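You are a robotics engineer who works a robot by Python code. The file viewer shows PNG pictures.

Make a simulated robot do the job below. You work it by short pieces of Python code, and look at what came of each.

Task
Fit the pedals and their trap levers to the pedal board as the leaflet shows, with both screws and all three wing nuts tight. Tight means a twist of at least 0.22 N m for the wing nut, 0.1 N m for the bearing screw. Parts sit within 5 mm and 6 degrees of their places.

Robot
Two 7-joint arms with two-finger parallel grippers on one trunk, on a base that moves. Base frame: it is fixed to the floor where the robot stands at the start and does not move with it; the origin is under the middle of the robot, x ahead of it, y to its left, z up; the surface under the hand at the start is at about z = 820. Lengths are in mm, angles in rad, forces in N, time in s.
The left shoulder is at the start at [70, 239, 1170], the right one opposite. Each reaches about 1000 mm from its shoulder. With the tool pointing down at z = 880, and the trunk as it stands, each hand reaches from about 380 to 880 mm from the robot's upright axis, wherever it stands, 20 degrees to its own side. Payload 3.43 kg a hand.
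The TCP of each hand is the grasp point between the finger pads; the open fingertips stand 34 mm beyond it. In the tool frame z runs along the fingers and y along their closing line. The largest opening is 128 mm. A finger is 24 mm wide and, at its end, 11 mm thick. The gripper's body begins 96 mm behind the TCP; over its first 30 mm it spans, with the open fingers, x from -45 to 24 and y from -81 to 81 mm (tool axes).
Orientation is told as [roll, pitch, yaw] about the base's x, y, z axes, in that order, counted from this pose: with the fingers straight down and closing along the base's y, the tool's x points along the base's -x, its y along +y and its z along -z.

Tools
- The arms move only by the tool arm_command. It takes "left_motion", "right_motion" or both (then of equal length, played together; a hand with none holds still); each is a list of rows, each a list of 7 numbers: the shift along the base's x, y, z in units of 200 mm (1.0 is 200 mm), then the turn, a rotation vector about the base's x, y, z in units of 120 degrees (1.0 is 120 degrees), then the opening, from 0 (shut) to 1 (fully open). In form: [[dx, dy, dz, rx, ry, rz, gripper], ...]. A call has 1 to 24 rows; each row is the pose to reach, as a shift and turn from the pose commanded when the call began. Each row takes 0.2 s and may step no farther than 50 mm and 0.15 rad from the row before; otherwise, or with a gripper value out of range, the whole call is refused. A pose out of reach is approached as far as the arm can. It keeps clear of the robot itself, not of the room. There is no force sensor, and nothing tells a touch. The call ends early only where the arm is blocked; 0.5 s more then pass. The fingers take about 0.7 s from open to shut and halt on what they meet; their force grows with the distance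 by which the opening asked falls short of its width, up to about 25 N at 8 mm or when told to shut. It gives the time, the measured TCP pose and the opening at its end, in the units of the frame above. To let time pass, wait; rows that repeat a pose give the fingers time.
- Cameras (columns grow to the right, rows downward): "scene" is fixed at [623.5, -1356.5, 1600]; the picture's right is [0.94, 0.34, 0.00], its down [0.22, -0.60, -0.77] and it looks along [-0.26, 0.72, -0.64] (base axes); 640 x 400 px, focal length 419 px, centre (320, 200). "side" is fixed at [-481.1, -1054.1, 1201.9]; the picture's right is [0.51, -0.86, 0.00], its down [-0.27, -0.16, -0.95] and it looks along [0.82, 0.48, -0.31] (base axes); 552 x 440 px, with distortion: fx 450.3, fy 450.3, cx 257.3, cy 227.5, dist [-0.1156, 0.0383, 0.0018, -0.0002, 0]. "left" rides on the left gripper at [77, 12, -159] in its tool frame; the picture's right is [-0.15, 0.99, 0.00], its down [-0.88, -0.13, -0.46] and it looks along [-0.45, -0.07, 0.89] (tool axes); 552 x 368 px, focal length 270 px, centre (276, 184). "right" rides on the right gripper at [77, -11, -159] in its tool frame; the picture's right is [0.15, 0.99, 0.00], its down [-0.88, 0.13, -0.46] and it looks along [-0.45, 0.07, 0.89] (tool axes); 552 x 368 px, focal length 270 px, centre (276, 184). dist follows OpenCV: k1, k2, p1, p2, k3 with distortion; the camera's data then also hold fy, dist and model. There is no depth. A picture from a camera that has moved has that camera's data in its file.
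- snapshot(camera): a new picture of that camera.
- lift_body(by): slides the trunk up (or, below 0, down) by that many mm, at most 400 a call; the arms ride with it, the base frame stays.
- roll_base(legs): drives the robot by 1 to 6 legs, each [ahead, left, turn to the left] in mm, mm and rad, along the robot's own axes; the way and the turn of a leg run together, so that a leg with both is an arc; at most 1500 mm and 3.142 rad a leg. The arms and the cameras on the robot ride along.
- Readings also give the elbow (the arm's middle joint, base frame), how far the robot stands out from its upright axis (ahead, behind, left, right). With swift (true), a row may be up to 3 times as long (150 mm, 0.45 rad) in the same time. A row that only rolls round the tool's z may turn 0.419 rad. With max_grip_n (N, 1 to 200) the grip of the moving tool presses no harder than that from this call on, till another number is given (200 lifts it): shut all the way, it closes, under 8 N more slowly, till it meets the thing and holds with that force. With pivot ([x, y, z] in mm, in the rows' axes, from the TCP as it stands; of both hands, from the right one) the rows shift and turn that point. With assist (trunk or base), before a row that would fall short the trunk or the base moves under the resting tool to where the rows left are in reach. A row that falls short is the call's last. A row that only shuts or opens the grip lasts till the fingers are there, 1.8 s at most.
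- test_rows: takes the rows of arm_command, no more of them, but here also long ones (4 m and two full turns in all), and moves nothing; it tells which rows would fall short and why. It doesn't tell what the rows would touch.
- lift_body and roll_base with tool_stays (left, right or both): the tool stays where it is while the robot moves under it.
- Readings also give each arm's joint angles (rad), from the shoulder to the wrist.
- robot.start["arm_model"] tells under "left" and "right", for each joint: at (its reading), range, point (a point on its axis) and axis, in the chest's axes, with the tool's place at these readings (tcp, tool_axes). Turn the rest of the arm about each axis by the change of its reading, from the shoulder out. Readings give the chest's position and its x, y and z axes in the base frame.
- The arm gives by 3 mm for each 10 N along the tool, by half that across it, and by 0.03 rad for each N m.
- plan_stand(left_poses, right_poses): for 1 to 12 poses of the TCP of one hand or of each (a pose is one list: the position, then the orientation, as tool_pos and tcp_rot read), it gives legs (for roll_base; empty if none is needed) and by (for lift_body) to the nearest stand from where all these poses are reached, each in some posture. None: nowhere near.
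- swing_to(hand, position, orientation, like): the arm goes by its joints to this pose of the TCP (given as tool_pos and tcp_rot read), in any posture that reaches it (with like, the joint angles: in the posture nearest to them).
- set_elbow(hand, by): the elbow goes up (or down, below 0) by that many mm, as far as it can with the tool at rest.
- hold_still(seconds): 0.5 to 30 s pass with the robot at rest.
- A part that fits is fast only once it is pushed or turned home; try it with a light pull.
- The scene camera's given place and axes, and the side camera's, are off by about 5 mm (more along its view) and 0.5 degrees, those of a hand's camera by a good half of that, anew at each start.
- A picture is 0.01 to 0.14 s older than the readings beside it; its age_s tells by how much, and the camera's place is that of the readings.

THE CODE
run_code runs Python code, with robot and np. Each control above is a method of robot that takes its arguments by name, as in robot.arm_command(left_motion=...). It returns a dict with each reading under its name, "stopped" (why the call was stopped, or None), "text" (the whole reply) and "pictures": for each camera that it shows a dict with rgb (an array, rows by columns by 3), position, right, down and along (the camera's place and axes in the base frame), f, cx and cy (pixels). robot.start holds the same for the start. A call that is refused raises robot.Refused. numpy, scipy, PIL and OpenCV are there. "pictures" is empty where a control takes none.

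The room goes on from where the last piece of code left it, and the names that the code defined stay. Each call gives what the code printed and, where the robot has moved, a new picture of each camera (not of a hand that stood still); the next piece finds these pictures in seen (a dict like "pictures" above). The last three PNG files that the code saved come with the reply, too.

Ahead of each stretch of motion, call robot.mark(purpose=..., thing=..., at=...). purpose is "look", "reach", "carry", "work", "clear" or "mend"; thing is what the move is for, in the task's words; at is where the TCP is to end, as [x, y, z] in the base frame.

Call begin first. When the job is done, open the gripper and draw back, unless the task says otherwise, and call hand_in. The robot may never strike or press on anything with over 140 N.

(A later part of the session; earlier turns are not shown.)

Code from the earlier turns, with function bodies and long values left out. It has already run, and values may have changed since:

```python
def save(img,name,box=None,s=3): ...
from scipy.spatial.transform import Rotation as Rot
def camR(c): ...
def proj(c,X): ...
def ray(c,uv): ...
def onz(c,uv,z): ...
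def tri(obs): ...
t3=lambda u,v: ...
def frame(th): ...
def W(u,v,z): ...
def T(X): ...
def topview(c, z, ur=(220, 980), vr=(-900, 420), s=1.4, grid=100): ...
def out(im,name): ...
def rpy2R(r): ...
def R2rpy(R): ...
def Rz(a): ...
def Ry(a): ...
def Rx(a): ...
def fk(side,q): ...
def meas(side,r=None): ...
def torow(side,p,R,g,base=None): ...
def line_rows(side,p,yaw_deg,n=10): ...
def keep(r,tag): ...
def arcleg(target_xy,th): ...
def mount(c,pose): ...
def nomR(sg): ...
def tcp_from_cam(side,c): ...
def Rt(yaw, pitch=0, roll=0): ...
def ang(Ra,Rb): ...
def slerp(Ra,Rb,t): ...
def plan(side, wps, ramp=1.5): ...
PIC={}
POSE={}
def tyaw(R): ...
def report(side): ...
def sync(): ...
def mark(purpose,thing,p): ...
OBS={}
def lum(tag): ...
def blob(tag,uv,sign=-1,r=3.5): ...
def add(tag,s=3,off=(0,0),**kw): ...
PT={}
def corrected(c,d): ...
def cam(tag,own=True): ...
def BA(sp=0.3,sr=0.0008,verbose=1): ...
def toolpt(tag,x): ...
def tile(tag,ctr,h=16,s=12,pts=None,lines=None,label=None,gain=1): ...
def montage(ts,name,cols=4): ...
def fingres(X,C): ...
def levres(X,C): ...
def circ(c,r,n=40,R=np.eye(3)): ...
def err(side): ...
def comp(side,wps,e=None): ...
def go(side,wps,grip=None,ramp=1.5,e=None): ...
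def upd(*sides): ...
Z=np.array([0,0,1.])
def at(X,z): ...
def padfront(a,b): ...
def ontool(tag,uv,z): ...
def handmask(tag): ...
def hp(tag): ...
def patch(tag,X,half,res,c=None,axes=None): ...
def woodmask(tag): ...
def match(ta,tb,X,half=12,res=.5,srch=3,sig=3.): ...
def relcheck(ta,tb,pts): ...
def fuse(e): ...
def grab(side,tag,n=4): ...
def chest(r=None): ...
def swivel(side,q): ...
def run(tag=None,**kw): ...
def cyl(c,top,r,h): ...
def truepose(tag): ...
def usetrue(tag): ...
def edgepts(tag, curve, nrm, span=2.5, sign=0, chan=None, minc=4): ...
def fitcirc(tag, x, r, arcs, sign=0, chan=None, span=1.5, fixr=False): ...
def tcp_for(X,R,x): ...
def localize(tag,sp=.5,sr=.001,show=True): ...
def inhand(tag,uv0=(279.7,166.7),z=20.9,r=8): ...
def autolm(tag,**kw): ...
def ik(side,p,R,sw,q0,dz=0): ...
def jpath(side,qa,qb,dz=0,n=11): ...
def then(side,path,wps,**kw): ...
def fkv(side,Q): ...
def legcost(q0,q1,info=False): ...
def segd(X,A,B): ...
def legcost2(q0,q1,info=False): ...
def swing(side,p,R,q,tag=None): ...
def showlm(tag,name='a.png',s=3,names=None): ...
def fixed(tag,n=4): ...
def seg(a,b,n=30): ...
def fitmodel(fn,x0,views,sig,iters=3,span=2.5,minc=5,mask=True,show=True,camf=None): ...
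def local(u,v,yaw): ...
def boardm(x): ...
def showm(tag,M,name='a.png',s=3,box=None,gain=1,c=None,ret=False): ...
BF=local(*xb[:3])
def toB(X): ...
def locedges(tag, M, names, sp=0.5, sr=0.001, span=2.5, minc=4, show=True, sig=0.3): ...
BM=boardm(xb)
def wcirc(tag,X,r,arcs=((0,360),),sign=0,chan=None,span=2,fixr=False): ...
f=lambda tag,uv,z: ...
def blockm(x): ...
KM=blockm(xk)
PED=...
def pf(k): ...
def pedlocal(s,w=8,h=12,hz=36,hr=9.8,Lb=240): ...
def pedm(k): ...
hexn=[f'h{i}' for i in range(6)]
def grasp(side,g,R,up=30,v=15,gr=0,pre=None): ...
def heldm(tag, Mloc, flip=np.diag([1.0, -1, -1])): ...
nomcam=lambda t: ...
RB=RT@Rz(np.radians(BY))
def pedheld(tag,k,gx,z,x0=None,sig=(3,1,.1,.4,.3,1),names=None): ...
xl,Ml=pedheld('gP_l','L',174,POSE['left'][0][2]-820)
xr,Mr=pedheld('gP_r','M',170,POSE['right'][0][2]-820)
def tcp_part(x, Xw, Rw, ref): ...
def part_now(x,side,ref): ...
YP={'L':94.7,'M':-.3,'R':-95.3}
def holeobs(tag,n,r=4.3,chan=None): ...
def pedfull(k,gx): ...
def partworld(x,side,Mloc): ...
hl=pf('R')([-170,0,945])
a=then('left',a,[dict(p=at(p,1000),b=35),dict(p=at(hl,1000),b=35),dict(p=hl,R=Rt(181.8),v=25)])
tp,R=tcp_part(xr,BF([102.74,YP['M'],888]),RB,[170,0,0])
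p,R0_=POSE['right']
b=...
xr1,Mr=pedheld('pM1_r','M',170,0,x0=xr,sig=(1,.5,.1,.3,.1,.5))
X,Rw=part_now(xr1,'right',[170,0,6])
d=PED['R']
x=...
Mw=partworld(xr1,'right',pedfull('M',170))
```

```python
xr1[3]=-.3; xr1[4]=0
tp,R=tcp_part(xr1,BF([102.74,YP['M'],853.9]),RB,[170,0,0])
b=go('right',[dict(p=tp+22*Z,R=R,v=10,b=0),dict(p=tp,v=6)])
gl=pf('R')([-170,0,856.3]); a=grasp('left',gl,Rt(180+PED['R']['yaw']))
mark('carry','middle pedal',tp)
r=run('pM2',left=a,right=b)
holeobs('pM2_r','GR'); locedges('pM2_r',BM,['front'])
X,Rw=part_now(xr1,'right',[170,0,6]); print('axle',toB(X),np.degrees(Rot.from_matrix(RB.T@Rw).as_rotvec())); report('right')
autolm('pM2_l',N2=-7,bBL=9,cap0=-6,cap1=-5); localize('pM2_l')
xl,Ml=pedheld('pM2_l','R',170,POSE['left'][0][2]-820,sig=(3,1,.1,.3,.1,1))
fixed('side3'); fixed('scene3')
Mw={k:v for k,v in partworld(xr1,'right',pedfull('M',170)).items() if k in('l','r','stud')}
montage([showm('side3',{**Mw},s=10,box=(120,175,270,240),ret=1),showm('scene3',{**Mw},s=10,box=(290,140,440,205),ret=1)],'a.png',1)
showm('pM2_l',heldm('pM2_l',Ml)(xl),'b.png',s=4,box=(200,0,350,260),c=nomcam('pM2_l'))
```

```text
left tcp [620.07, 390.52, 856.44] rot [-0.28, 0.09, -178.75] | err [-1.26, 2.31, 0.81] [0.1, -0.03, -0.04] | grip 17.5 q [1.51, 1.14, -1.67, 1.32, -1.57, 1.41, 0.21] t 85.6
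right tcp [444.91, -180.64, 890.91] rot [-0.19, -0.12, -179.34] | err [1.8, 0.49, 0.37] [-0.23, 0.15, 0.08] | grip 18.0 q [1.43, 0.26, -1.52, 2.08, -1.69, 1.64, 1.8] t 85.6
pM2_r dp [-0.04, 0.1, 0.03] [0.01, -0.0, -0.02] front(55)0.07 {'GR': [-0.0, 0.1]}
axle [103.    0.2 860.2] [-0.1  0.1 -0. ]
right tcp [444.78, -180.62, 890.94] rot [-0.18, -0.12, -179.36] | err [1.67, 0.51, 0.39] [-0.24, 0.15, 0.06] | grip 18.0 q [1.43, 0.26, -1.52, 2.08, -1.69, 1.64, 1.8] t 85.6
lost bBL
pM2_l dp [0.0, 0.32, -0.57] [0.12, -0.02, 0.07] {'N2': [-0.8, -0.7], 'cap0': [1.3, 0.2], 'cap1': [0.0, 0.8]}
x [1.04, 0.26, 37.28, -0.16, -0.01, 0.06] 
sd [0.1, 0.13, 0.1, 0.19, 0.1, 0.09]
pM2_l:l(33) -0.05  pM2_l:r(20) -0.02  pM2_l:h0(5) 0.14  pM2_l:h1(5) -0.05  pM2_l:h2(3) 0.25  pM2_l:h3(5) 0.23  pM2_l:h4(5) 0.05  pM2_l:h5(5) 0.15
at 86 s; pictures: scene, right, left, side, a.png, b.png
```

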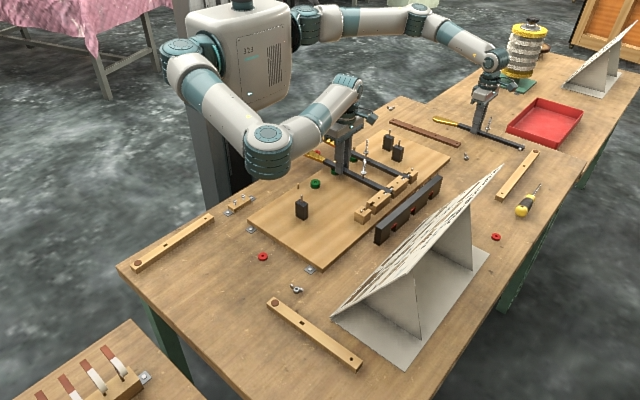

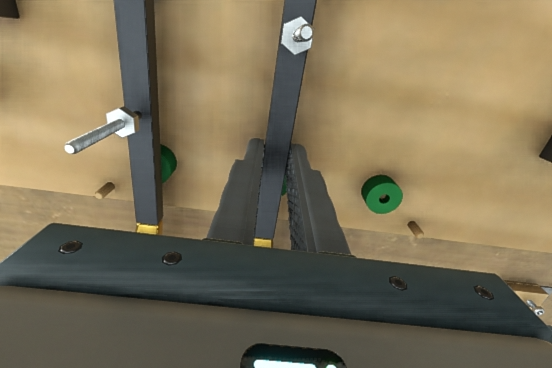

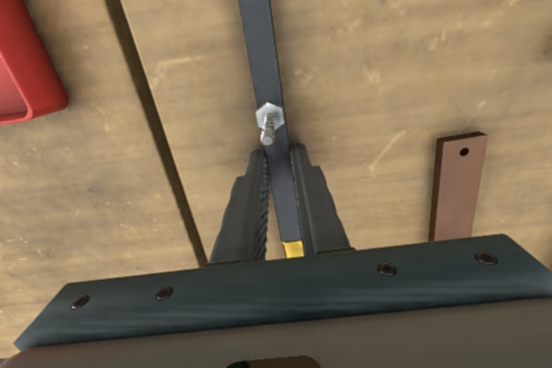

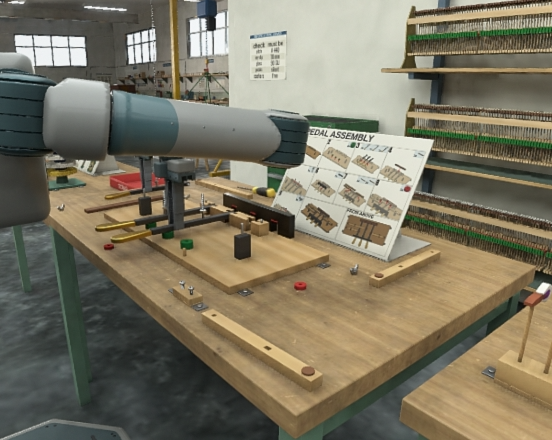

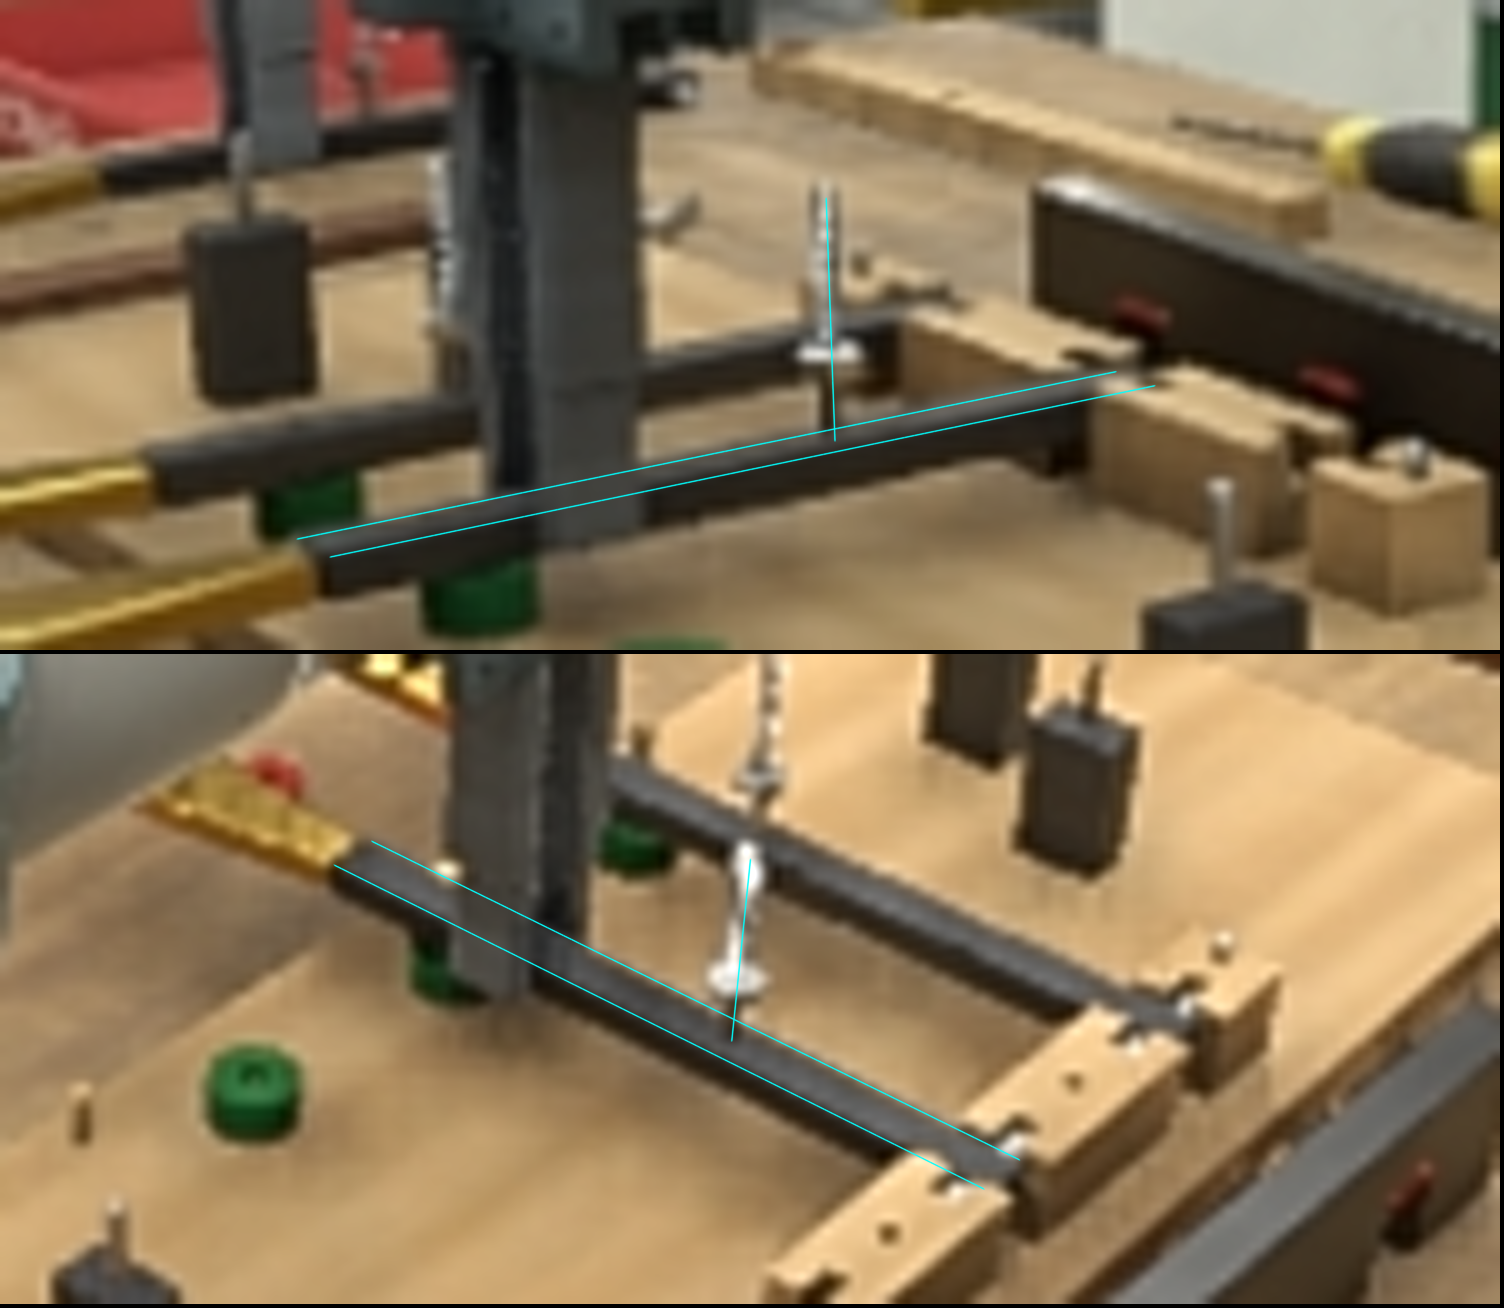

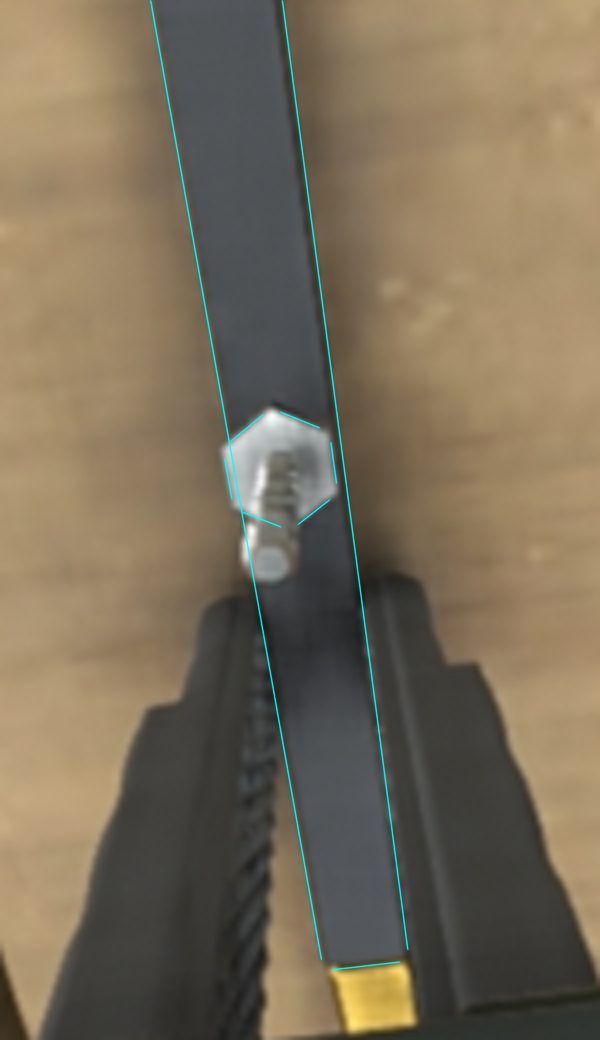

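```python
for n in('N2','cap1'): OBS.pop(('pM2_l',n))
localize('pM2_l'); xl,Ml=pedheld('pM2_l','R',170,POSE['left'][0][2]-820,sig=(3,1,.1,.3,.1,1))
p=POSE['right'][0]; hr=W(400,-545,1000)
b=go('right',[],grip=44)
b=then('right',b,[dict(p=at(p,1005),b=25),dict(p=hr,R=Rt(225),g=30)])
tp,R=tcp_part(xl,BF([102.74,YP['R'],886]),RB,[170,0,0]); print(T(tp),tyaw(R))
p,R0_=POSE['left']
a=go('left',[dict(p=p+20*Z,R=R0_,v=12,b=0),dict(p=at(p,1005),b=70,v=35),dict(p=at(tp,1005),R=R,b=25,v=45),dict(p=tp,v=25)])
print(len(a),len(b))
mark('carry','right pedal',tp-32*Z)
r=run('pR1',left=a,right=b)
save(PIC['pR1_r']['pic']['rgb'],'a.png',(0,0,552,290),3)
showm('pR1_l',{**heldm('pR1_l',Ml)(xl),**BM},'b.png',c=nomcam('pR1_l'))
```

```text
pM2_l dp [0.82, 0.54, -0.42] [0.02, -0.04, -0.02] {'cap0': [0.1, 0.1]}
x [1.08, 0.26, 37.1, -0.15, -0.01, 0.06] 
sd [0.11, 0.13, 0.1, 0.19, 0.1, 0.09]
pM2_l:l(34) -0.05  pM2_l:r(20) -0.01  pM2_l:h0(5) 0.19  pM2_l:h1(5) -0.02  pM2_l:h2(3) 0.27  pM2_l:h3(5) 0.24  pM2_l:h4(5) 0.03  pM2_l:h5(5) 0.16
[ 444.3 -276.   923.1] [  -0.2    0.  -179.2]
25 13
left tcp [444.67, -275.96, 922.66] rot [-0.02, -0.07, -179.23] | err [-1.3, 1.43, 1.0] [-0.08, 0.07, -0.05] | grip 18.1 q [1.65, 0.12, -1.67, 1.97, -1.54, 1.46, 1.87] t 93.4
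right tcp [400.92, -545.12, 998.5] rot [-0.33, 0.51, -135.16] | err [2.6, 0.38, -1.1] [0.35, 0.03, -0.1] | grip 30.8 q [1.51, 1.25, -1.25, 2.4, -1.39, 1.75, 0.38] t 93.4
at 93 s; pictures: scene, right, left, side, a.png, b.png
```

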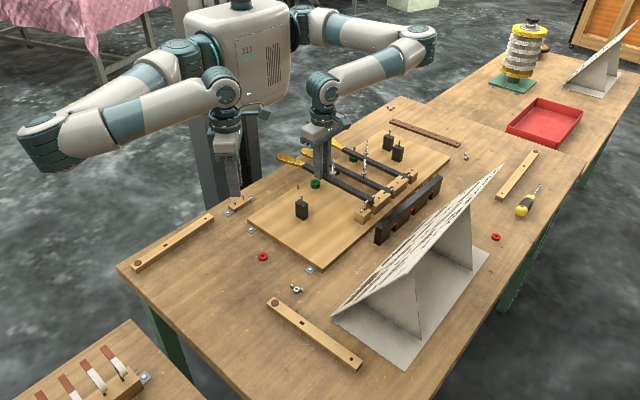

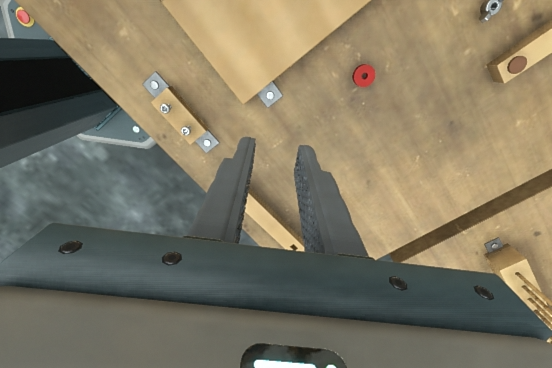

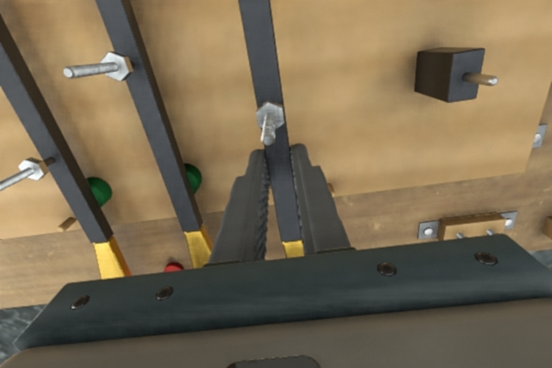

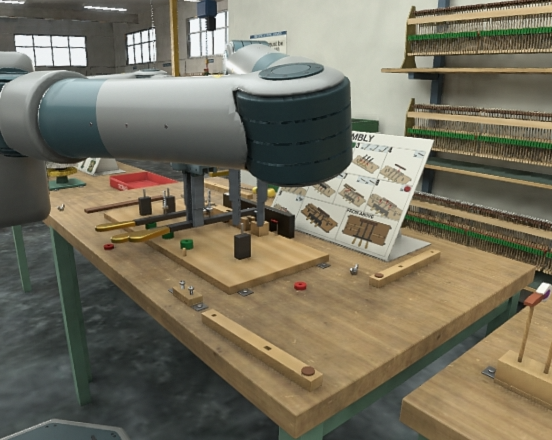

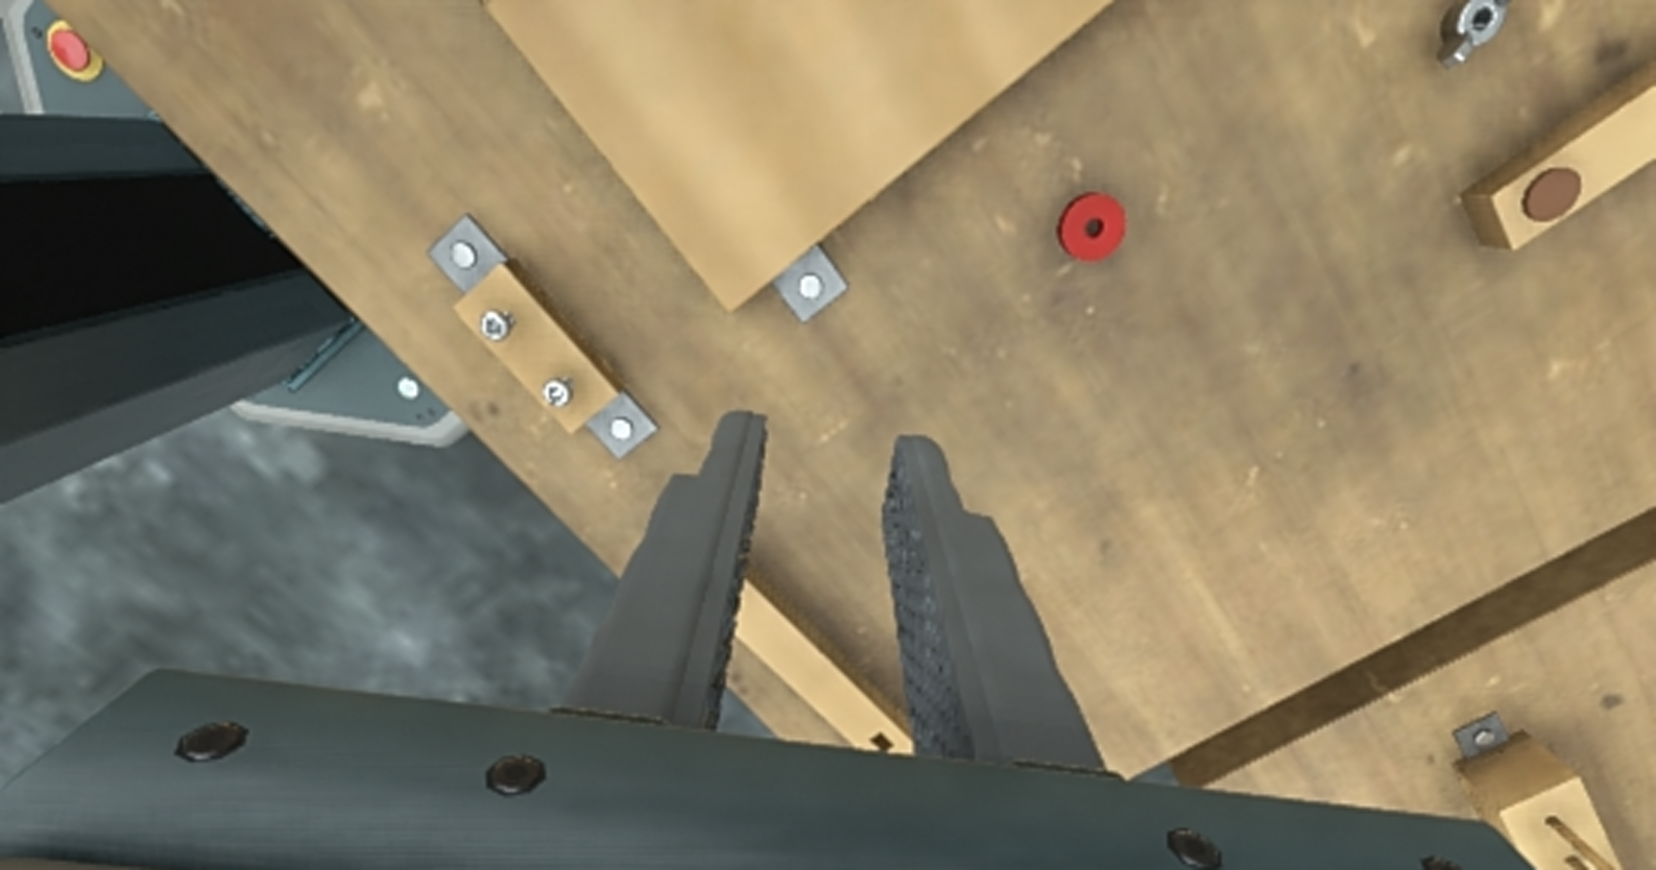

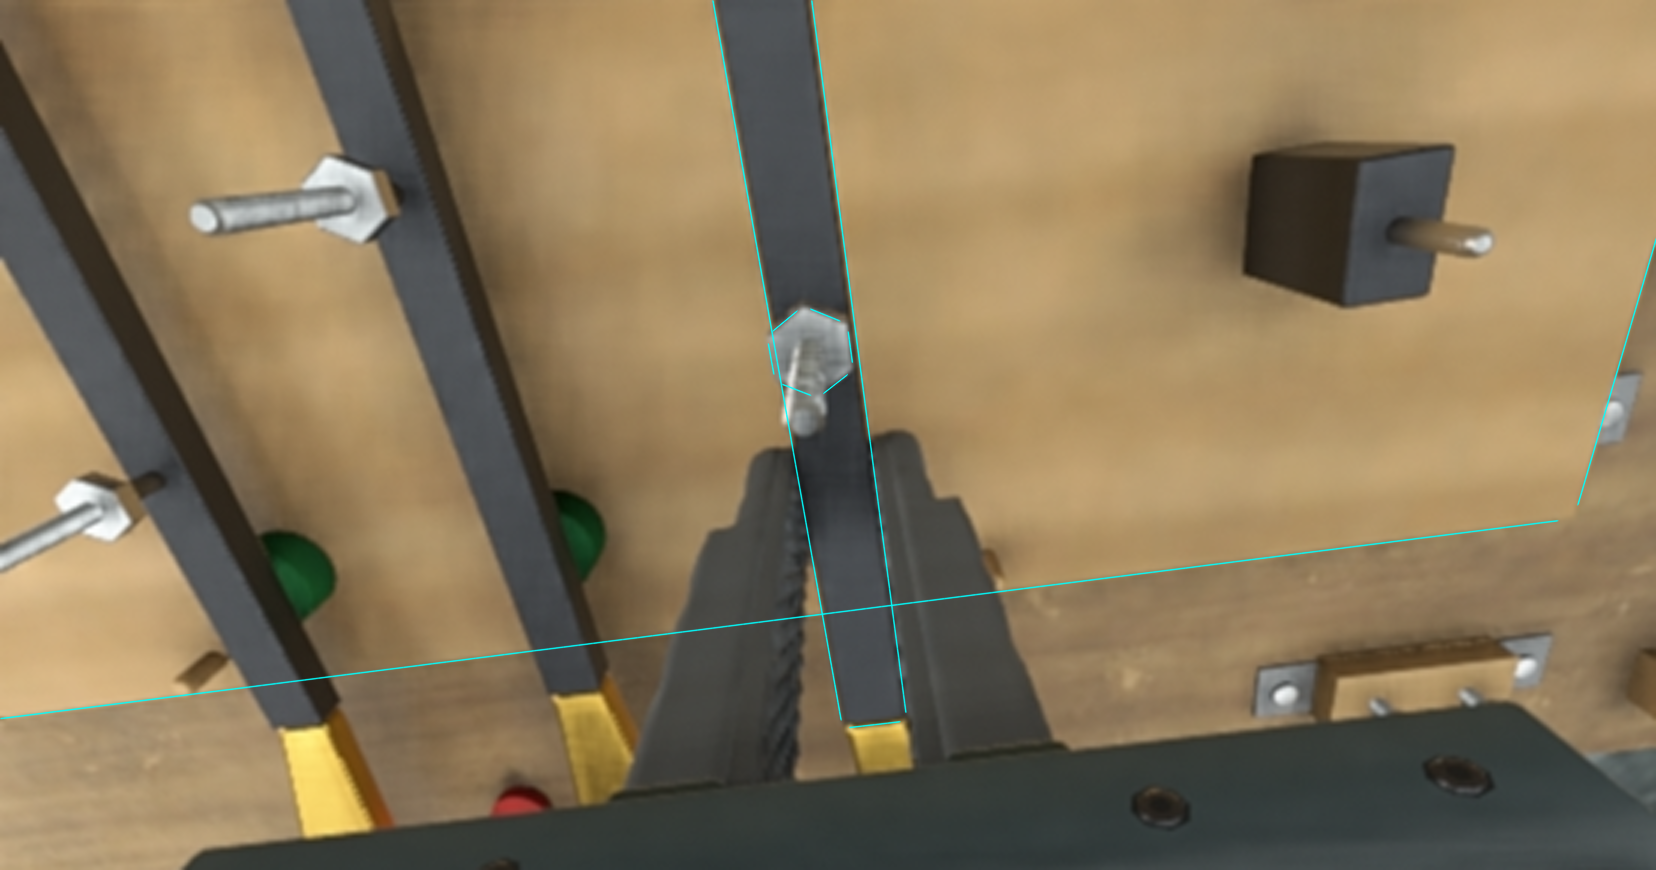

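```python
autolm('pR1_l',hb2=6); add('pR1_l',pinR=(1481,242)); locedges('pR1_l',BM,['front','right'])
X,Rw=part_now(xl,'left',[170,0,6]); print('axle',toB(X),np.degrees(Rot.from_matrix(RB.T@Rw).as_rotvec()))
print('mid stud collar',toB(onz(cam('pR1_l'),t3(345,199),889.7)),'top',toB(onz(cam('pR1_l'),t3(204,216),934)),'left collar',toB(onz(cam('pR1_l'),t3(93,508),889.7)))
assert np.abs(toB(X)[:2]-[102.74,YP['R']]).max()<2
tp,R=tcp_part(xl,BF([102.74,YP['R'],853.7]),RB,[170,0,0])
mark('carry','right pedal',tp)
r=run('pR2',left=go('left',[dict(p=tp+22*Z,R=R,v=10,b=0),dict(p=tp,v=6)]))
locedges('pR2',BM,['front','right'])
X,Rw=part_now(xl,'left',[170,0,6]); print('axle',toB(X),np.degrees(Rot.from_matrix(RB.T@Rw).as_rotvec())); report('left')
fixed('scene3')
Mw={k:v for k,v in partworld(xl,'left',pedfull('R',170)).items() if k in('l','r','stud')}
showm('scene3',{**Mw},s=10,box=(270,135,430,230))
```

```text
pR1_l dp [-0.08, 0.03, 0.0] [0.03, -0.03, -0.01] front(59)-0.05 right(15)-0.07 {'hb2': [0.5, 0.1], 'pinR': [-0.5, -0.3]}
axle [103.  -95.4 891.3] [-0.2  0.1 -0. ]
mid stud collar [ 13.1   0.4 889.7] top [ 13.3   0.3 934. ] left collar [-46.3  94.7 889.7]
left tcp [444.3, -275.78, 891.65] rot [-0.38, 0.27, -179.2] | err [-1.36, 1.66, 1.91] [0.12, -0.16, -0.03] | grip 18.1 q [1.61, 0.11, -1.71, 1.96, -1.6, 1.44, 1.87] t 95.8
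pR2 dp [-0.04, -0.43, 0.05] [-0.02, 0.0, -0.01] front(54)0.10 {}
axle [103.4 -95.  861.1] [ 0.2 -0.3  0. ]
left tcp [444.74, -275.79, 891.38] rot [-0.37, 0.3, -179.21] | err [-0.93, 1.66, 1.63] [0.12, -0.18, -0.04] | grip 18.1 q [1.61, 0.11, -1.71, 1.96, -1.6, 1.44, 1.87] t 95.8
at 96 s; pictures: scene, left, side, a.png
```

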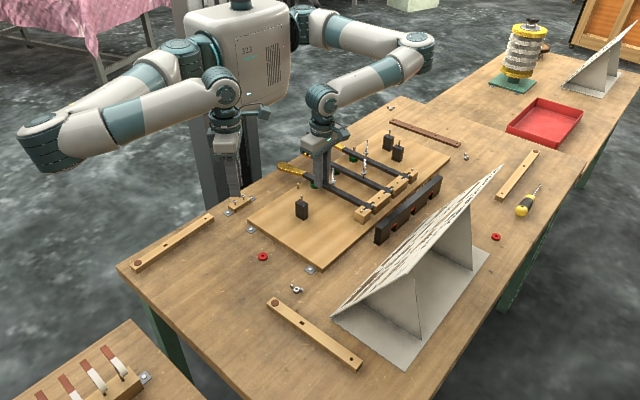

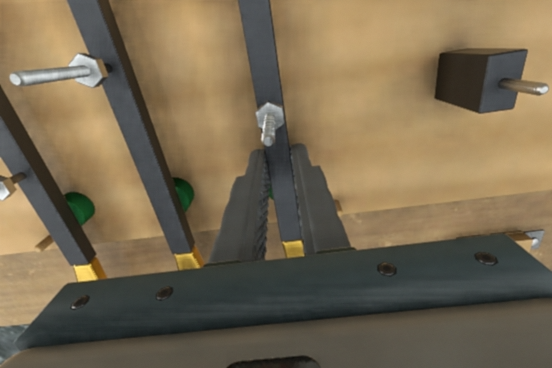

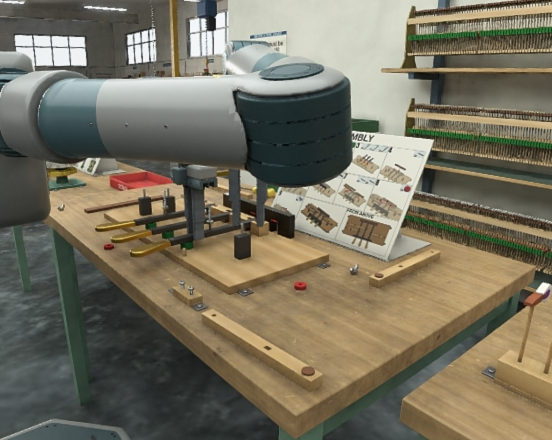

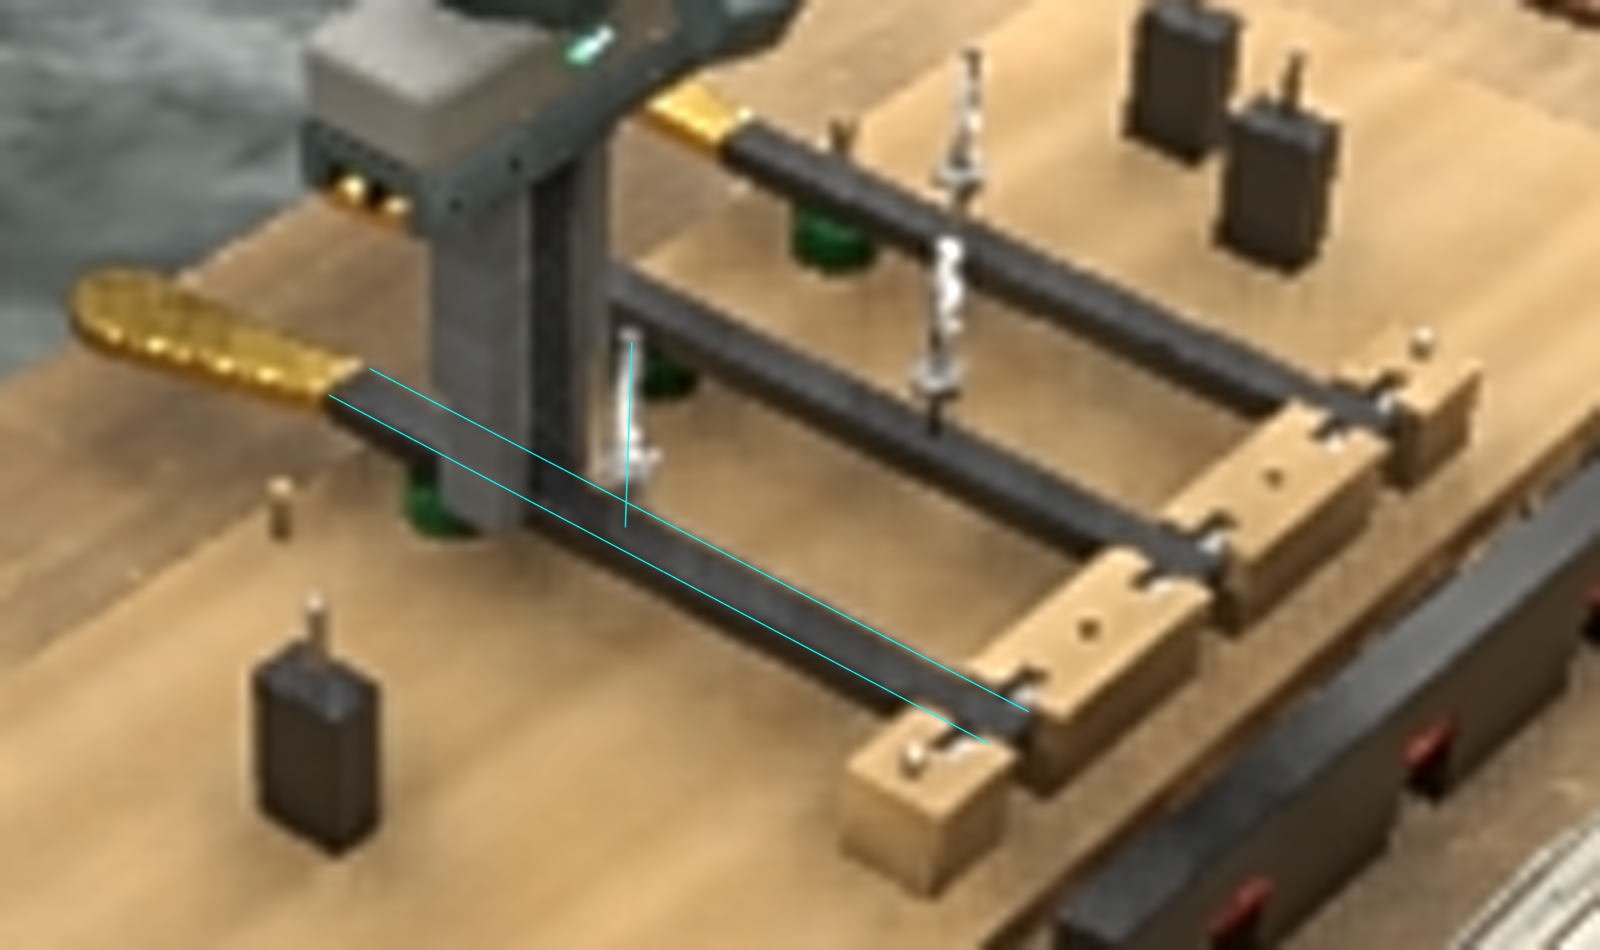

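```python
cc=(PT['cap0']+PT['cap3']+PT['cap1']+PT['cap2'])/4; d=T(PT['cap0']-PT['cap3']); cy=np.degrees(np.arctan2(d[1],d[0])); print(T(cc),cy,np.linalg.norm(d))
CF=local(*T(cc)[:2],cy); hl=CF([40,0,930])
p=POSE['left'][0]
a=go('left',[],grip=44)
a=then('left',a,[dict(p=at(p,1005),b=30),dict(p=at(hl,1000)-W(0,50,0),b=45,g=56),dict(p=hl,R=Rt(180+cy),v=30)])
mark('reach','bearing cap',at(hl,856))
r=run('hC',left=a)
showlm('hC')
```

```text
[483.3 249.9 830.3] 3.1814516358183154 259.82316974802586
left tcp [522.97, 252.49, 928.93] rot [0.07, -0.25, -177.11] | err [-1.21, 2.04, 0.57] [0.04, 0.06, -0.33] | grip 56.7 q [1.58, 1.26, -1.6, 1.93, -1.58, 1.54, 0.73] t 101.1
at 101 s; pictures: scene, left, side, a.png
```

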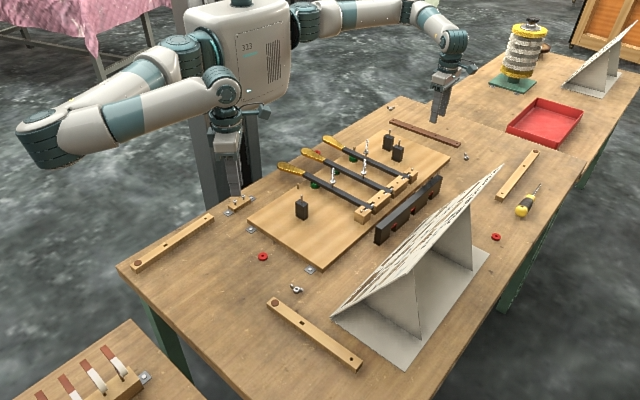

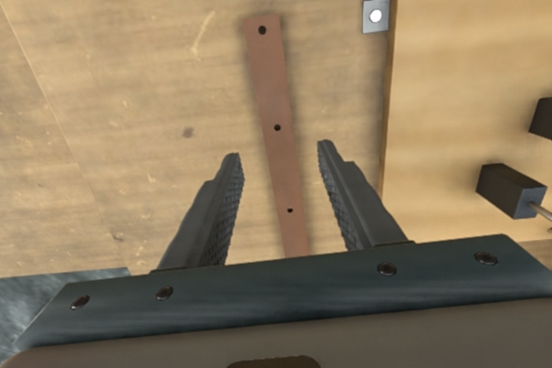

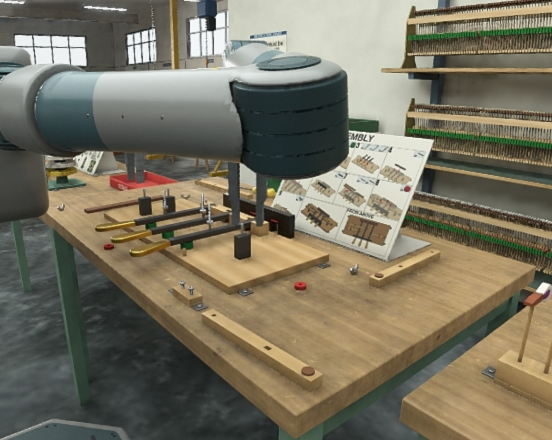

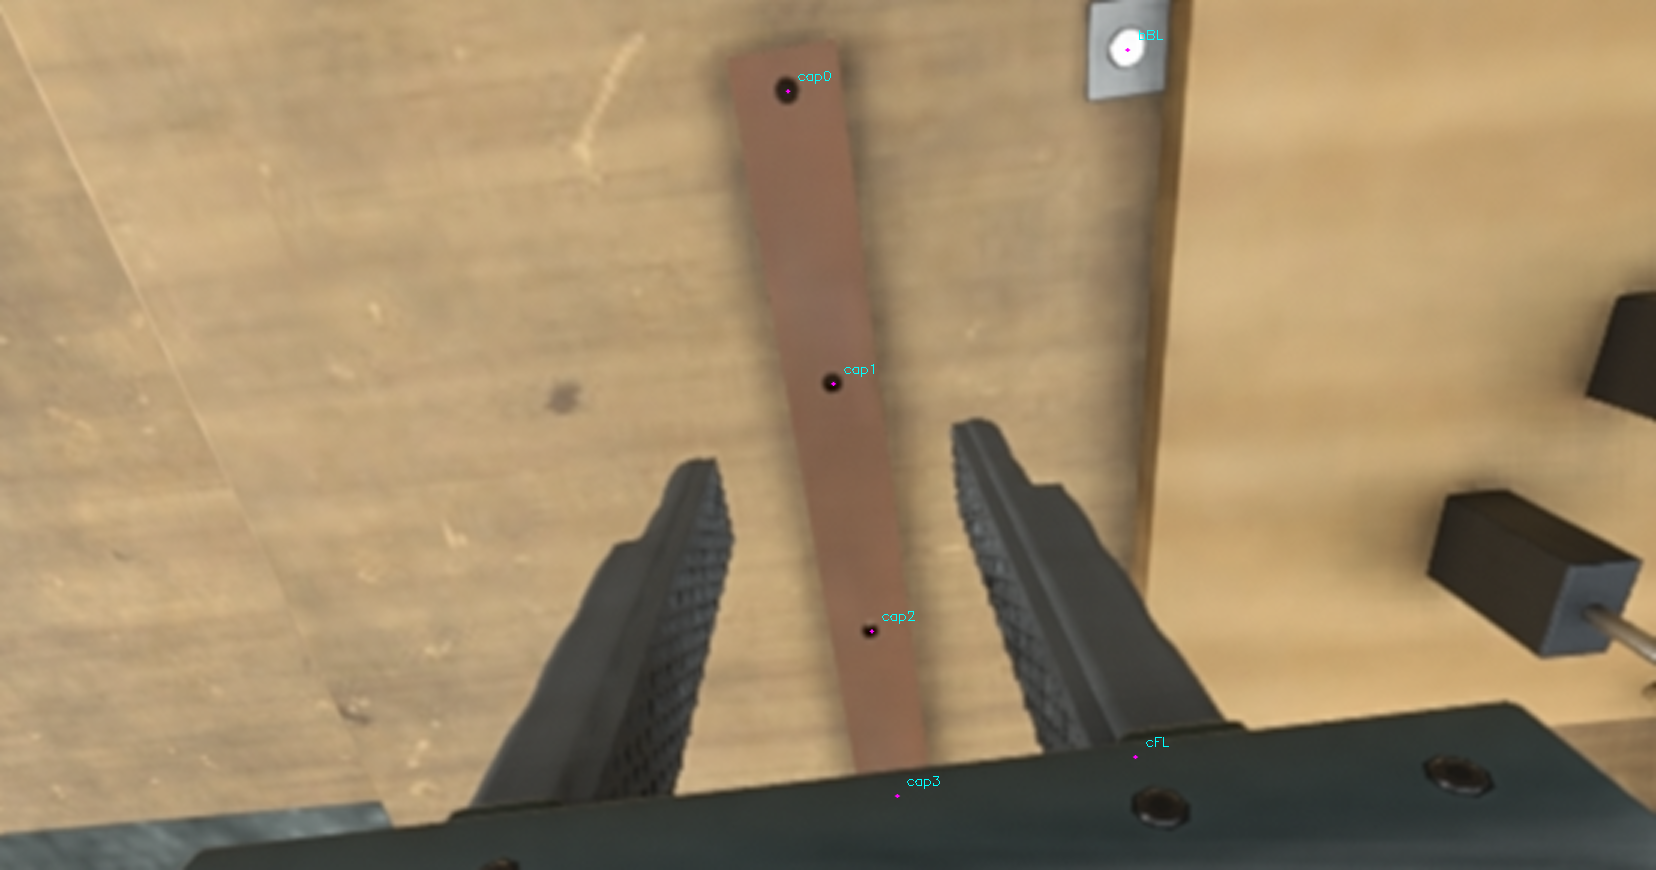

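```python
autolm('hC',cap0=-6,cap1=-5,cap2=-4,bBL=8); autolm('pR1_r',hb1=5,hb2=5,bFR=5,R2=-4.5,N1=-4.5); add('pR1_r',sc1=(495,326),sc2=(556,393))
BA(sp=.5,sr=.001,verbose=0); usetrue('hC')
g=CF([40,0,856.0])
mark('reach','bearing cap',g)
r=run('gC',left=grasp('left',g,Rt(180+cy)))
autolm('gC',bBL=10); localize('gC')
zc=POSE['left'][0][2]-830.3
h0=fitcirc('gC',[89.9,0,zc],3,[(0,360)],sign=1,span=2.5); h1=fitcirc('gC',[7.5,0,zc],3,[(0,360)],sign=1,span=2.5); print(h0,h1)
save(PIC['gC']['pic']['rgb'],'a.png',(0,0,552,290),3)
```

```text
cost 172.9 dof 367
left [-2.14, -1.01, 1.65] [-0.13, 0.19, -0.05] sd [0.21, 0.25, 0.32] [0.06, 0.04, 0.03]
right [0.26, 1.38, 2.66] [0.19, -0.1, 0.04] sd [0.22, 0.25, 0.32] [0.05, 0.04, 0.03]
scene [1.58, -0.49, -6.79] [-0.7, -0.54, 0.7] sd [1.35, 2.1, 0.88] [0.11, 0.06, 0.04]
side [0.72, 1.36, 3.07] [-0.5, 0.11, -0.04] sd [1.09, 1.36, 1.14] [0.09, 0.07, 0.07]
left tcp [523.39, 252.72, 856.4] rot [-0.29, 0.17, -176.54] | err [-1.03, 2.48, 0.66] [0.33, -0.1, -0.03] | grip 29.7 q [1.44, 1.24, -1.64, 1.91, -1.68, 1.41, 0.74] t 103.3
gC dp [0.49, 0.54, 0.08] [0.02, -0.01, -0.02] {'bBL': [0.2, 0.2]}
(array([90.3,  0.8, 26.3]), np.float64(3.291959877430922), 0.04) (array([ 8.2,  0.3, 26.3]), np.float64(3.154124248397489), 0.05)
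at 103 s; pictures: scene, left, side, a.png
```

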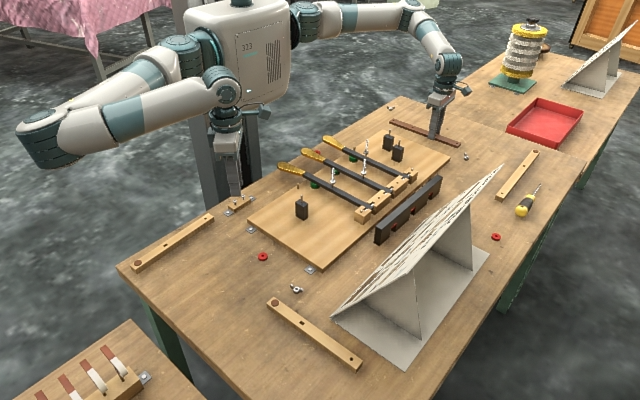

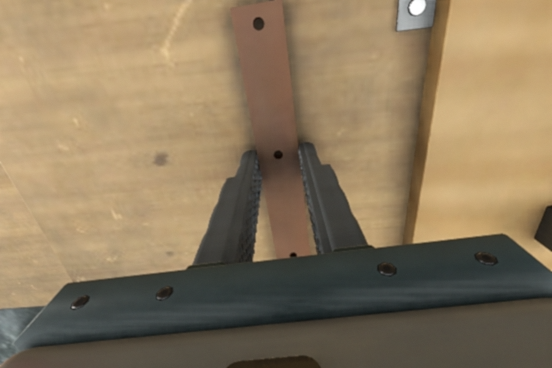

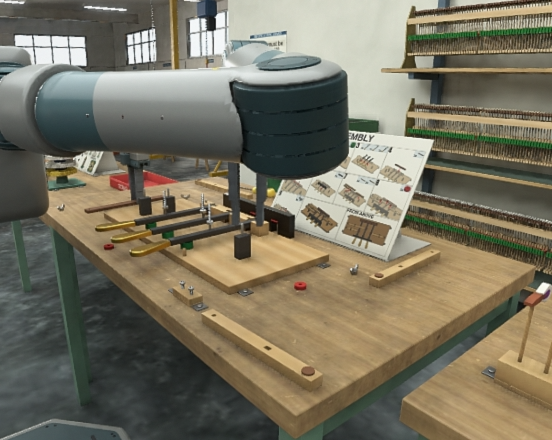

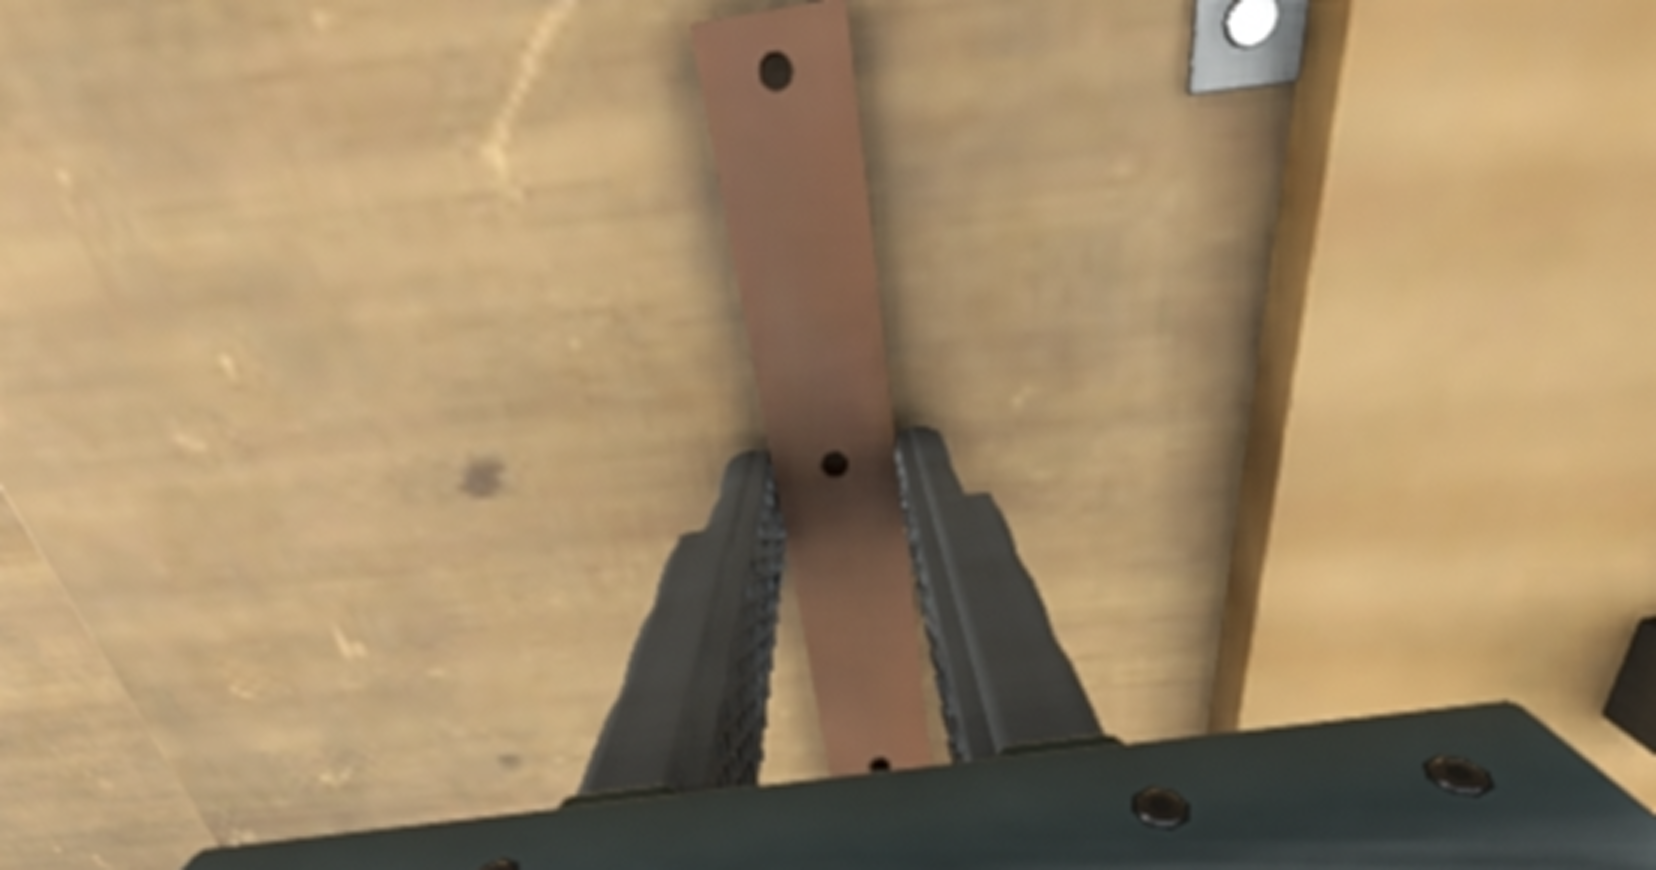

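```python
xc=np.array([.5,.25,zc+10.3,0,0,.3])   # cap frame: origin on its underside at the grasp, holes at x=90,7.5,-87.5,-170
RC=RB@Rz(-np.pi/2)
tp,R=tcp_part(xc,BF([102.8,-.3,884]),RC,[-40,0,0]); print(T(tp),tyaw(R))
p,R0_=POSE['left']
a=go('left',[dict(p=p+20*Z,R=R0_,v=15,b=0),dict(p=at(p,990),b=60,v=40),dict(p=at(tp,985),R=R,b=45,v=45),dict(p=tp,v=22)])
mark('carry','bearing cap',tp-14*Z)
r=run('pC1',left=a)
showm('pC1',{**BM,**KM})
```

```text
[ 614.9 -218.5  920.6] [ 0.  0. 91.]
left tcp [614.55, -219.85, 921.25] rot [0.12, 0.54, 91.21] | err [-2.03, 0.65, 1.51] [-0.24, 0.03, 0.14] | grip 29.7 q [1.52, 0.23, -1.57, 1.55, -1.61, 1.54, -0.22] t 108.5
at 109 s; pictures: scene, left, side, a.png
```

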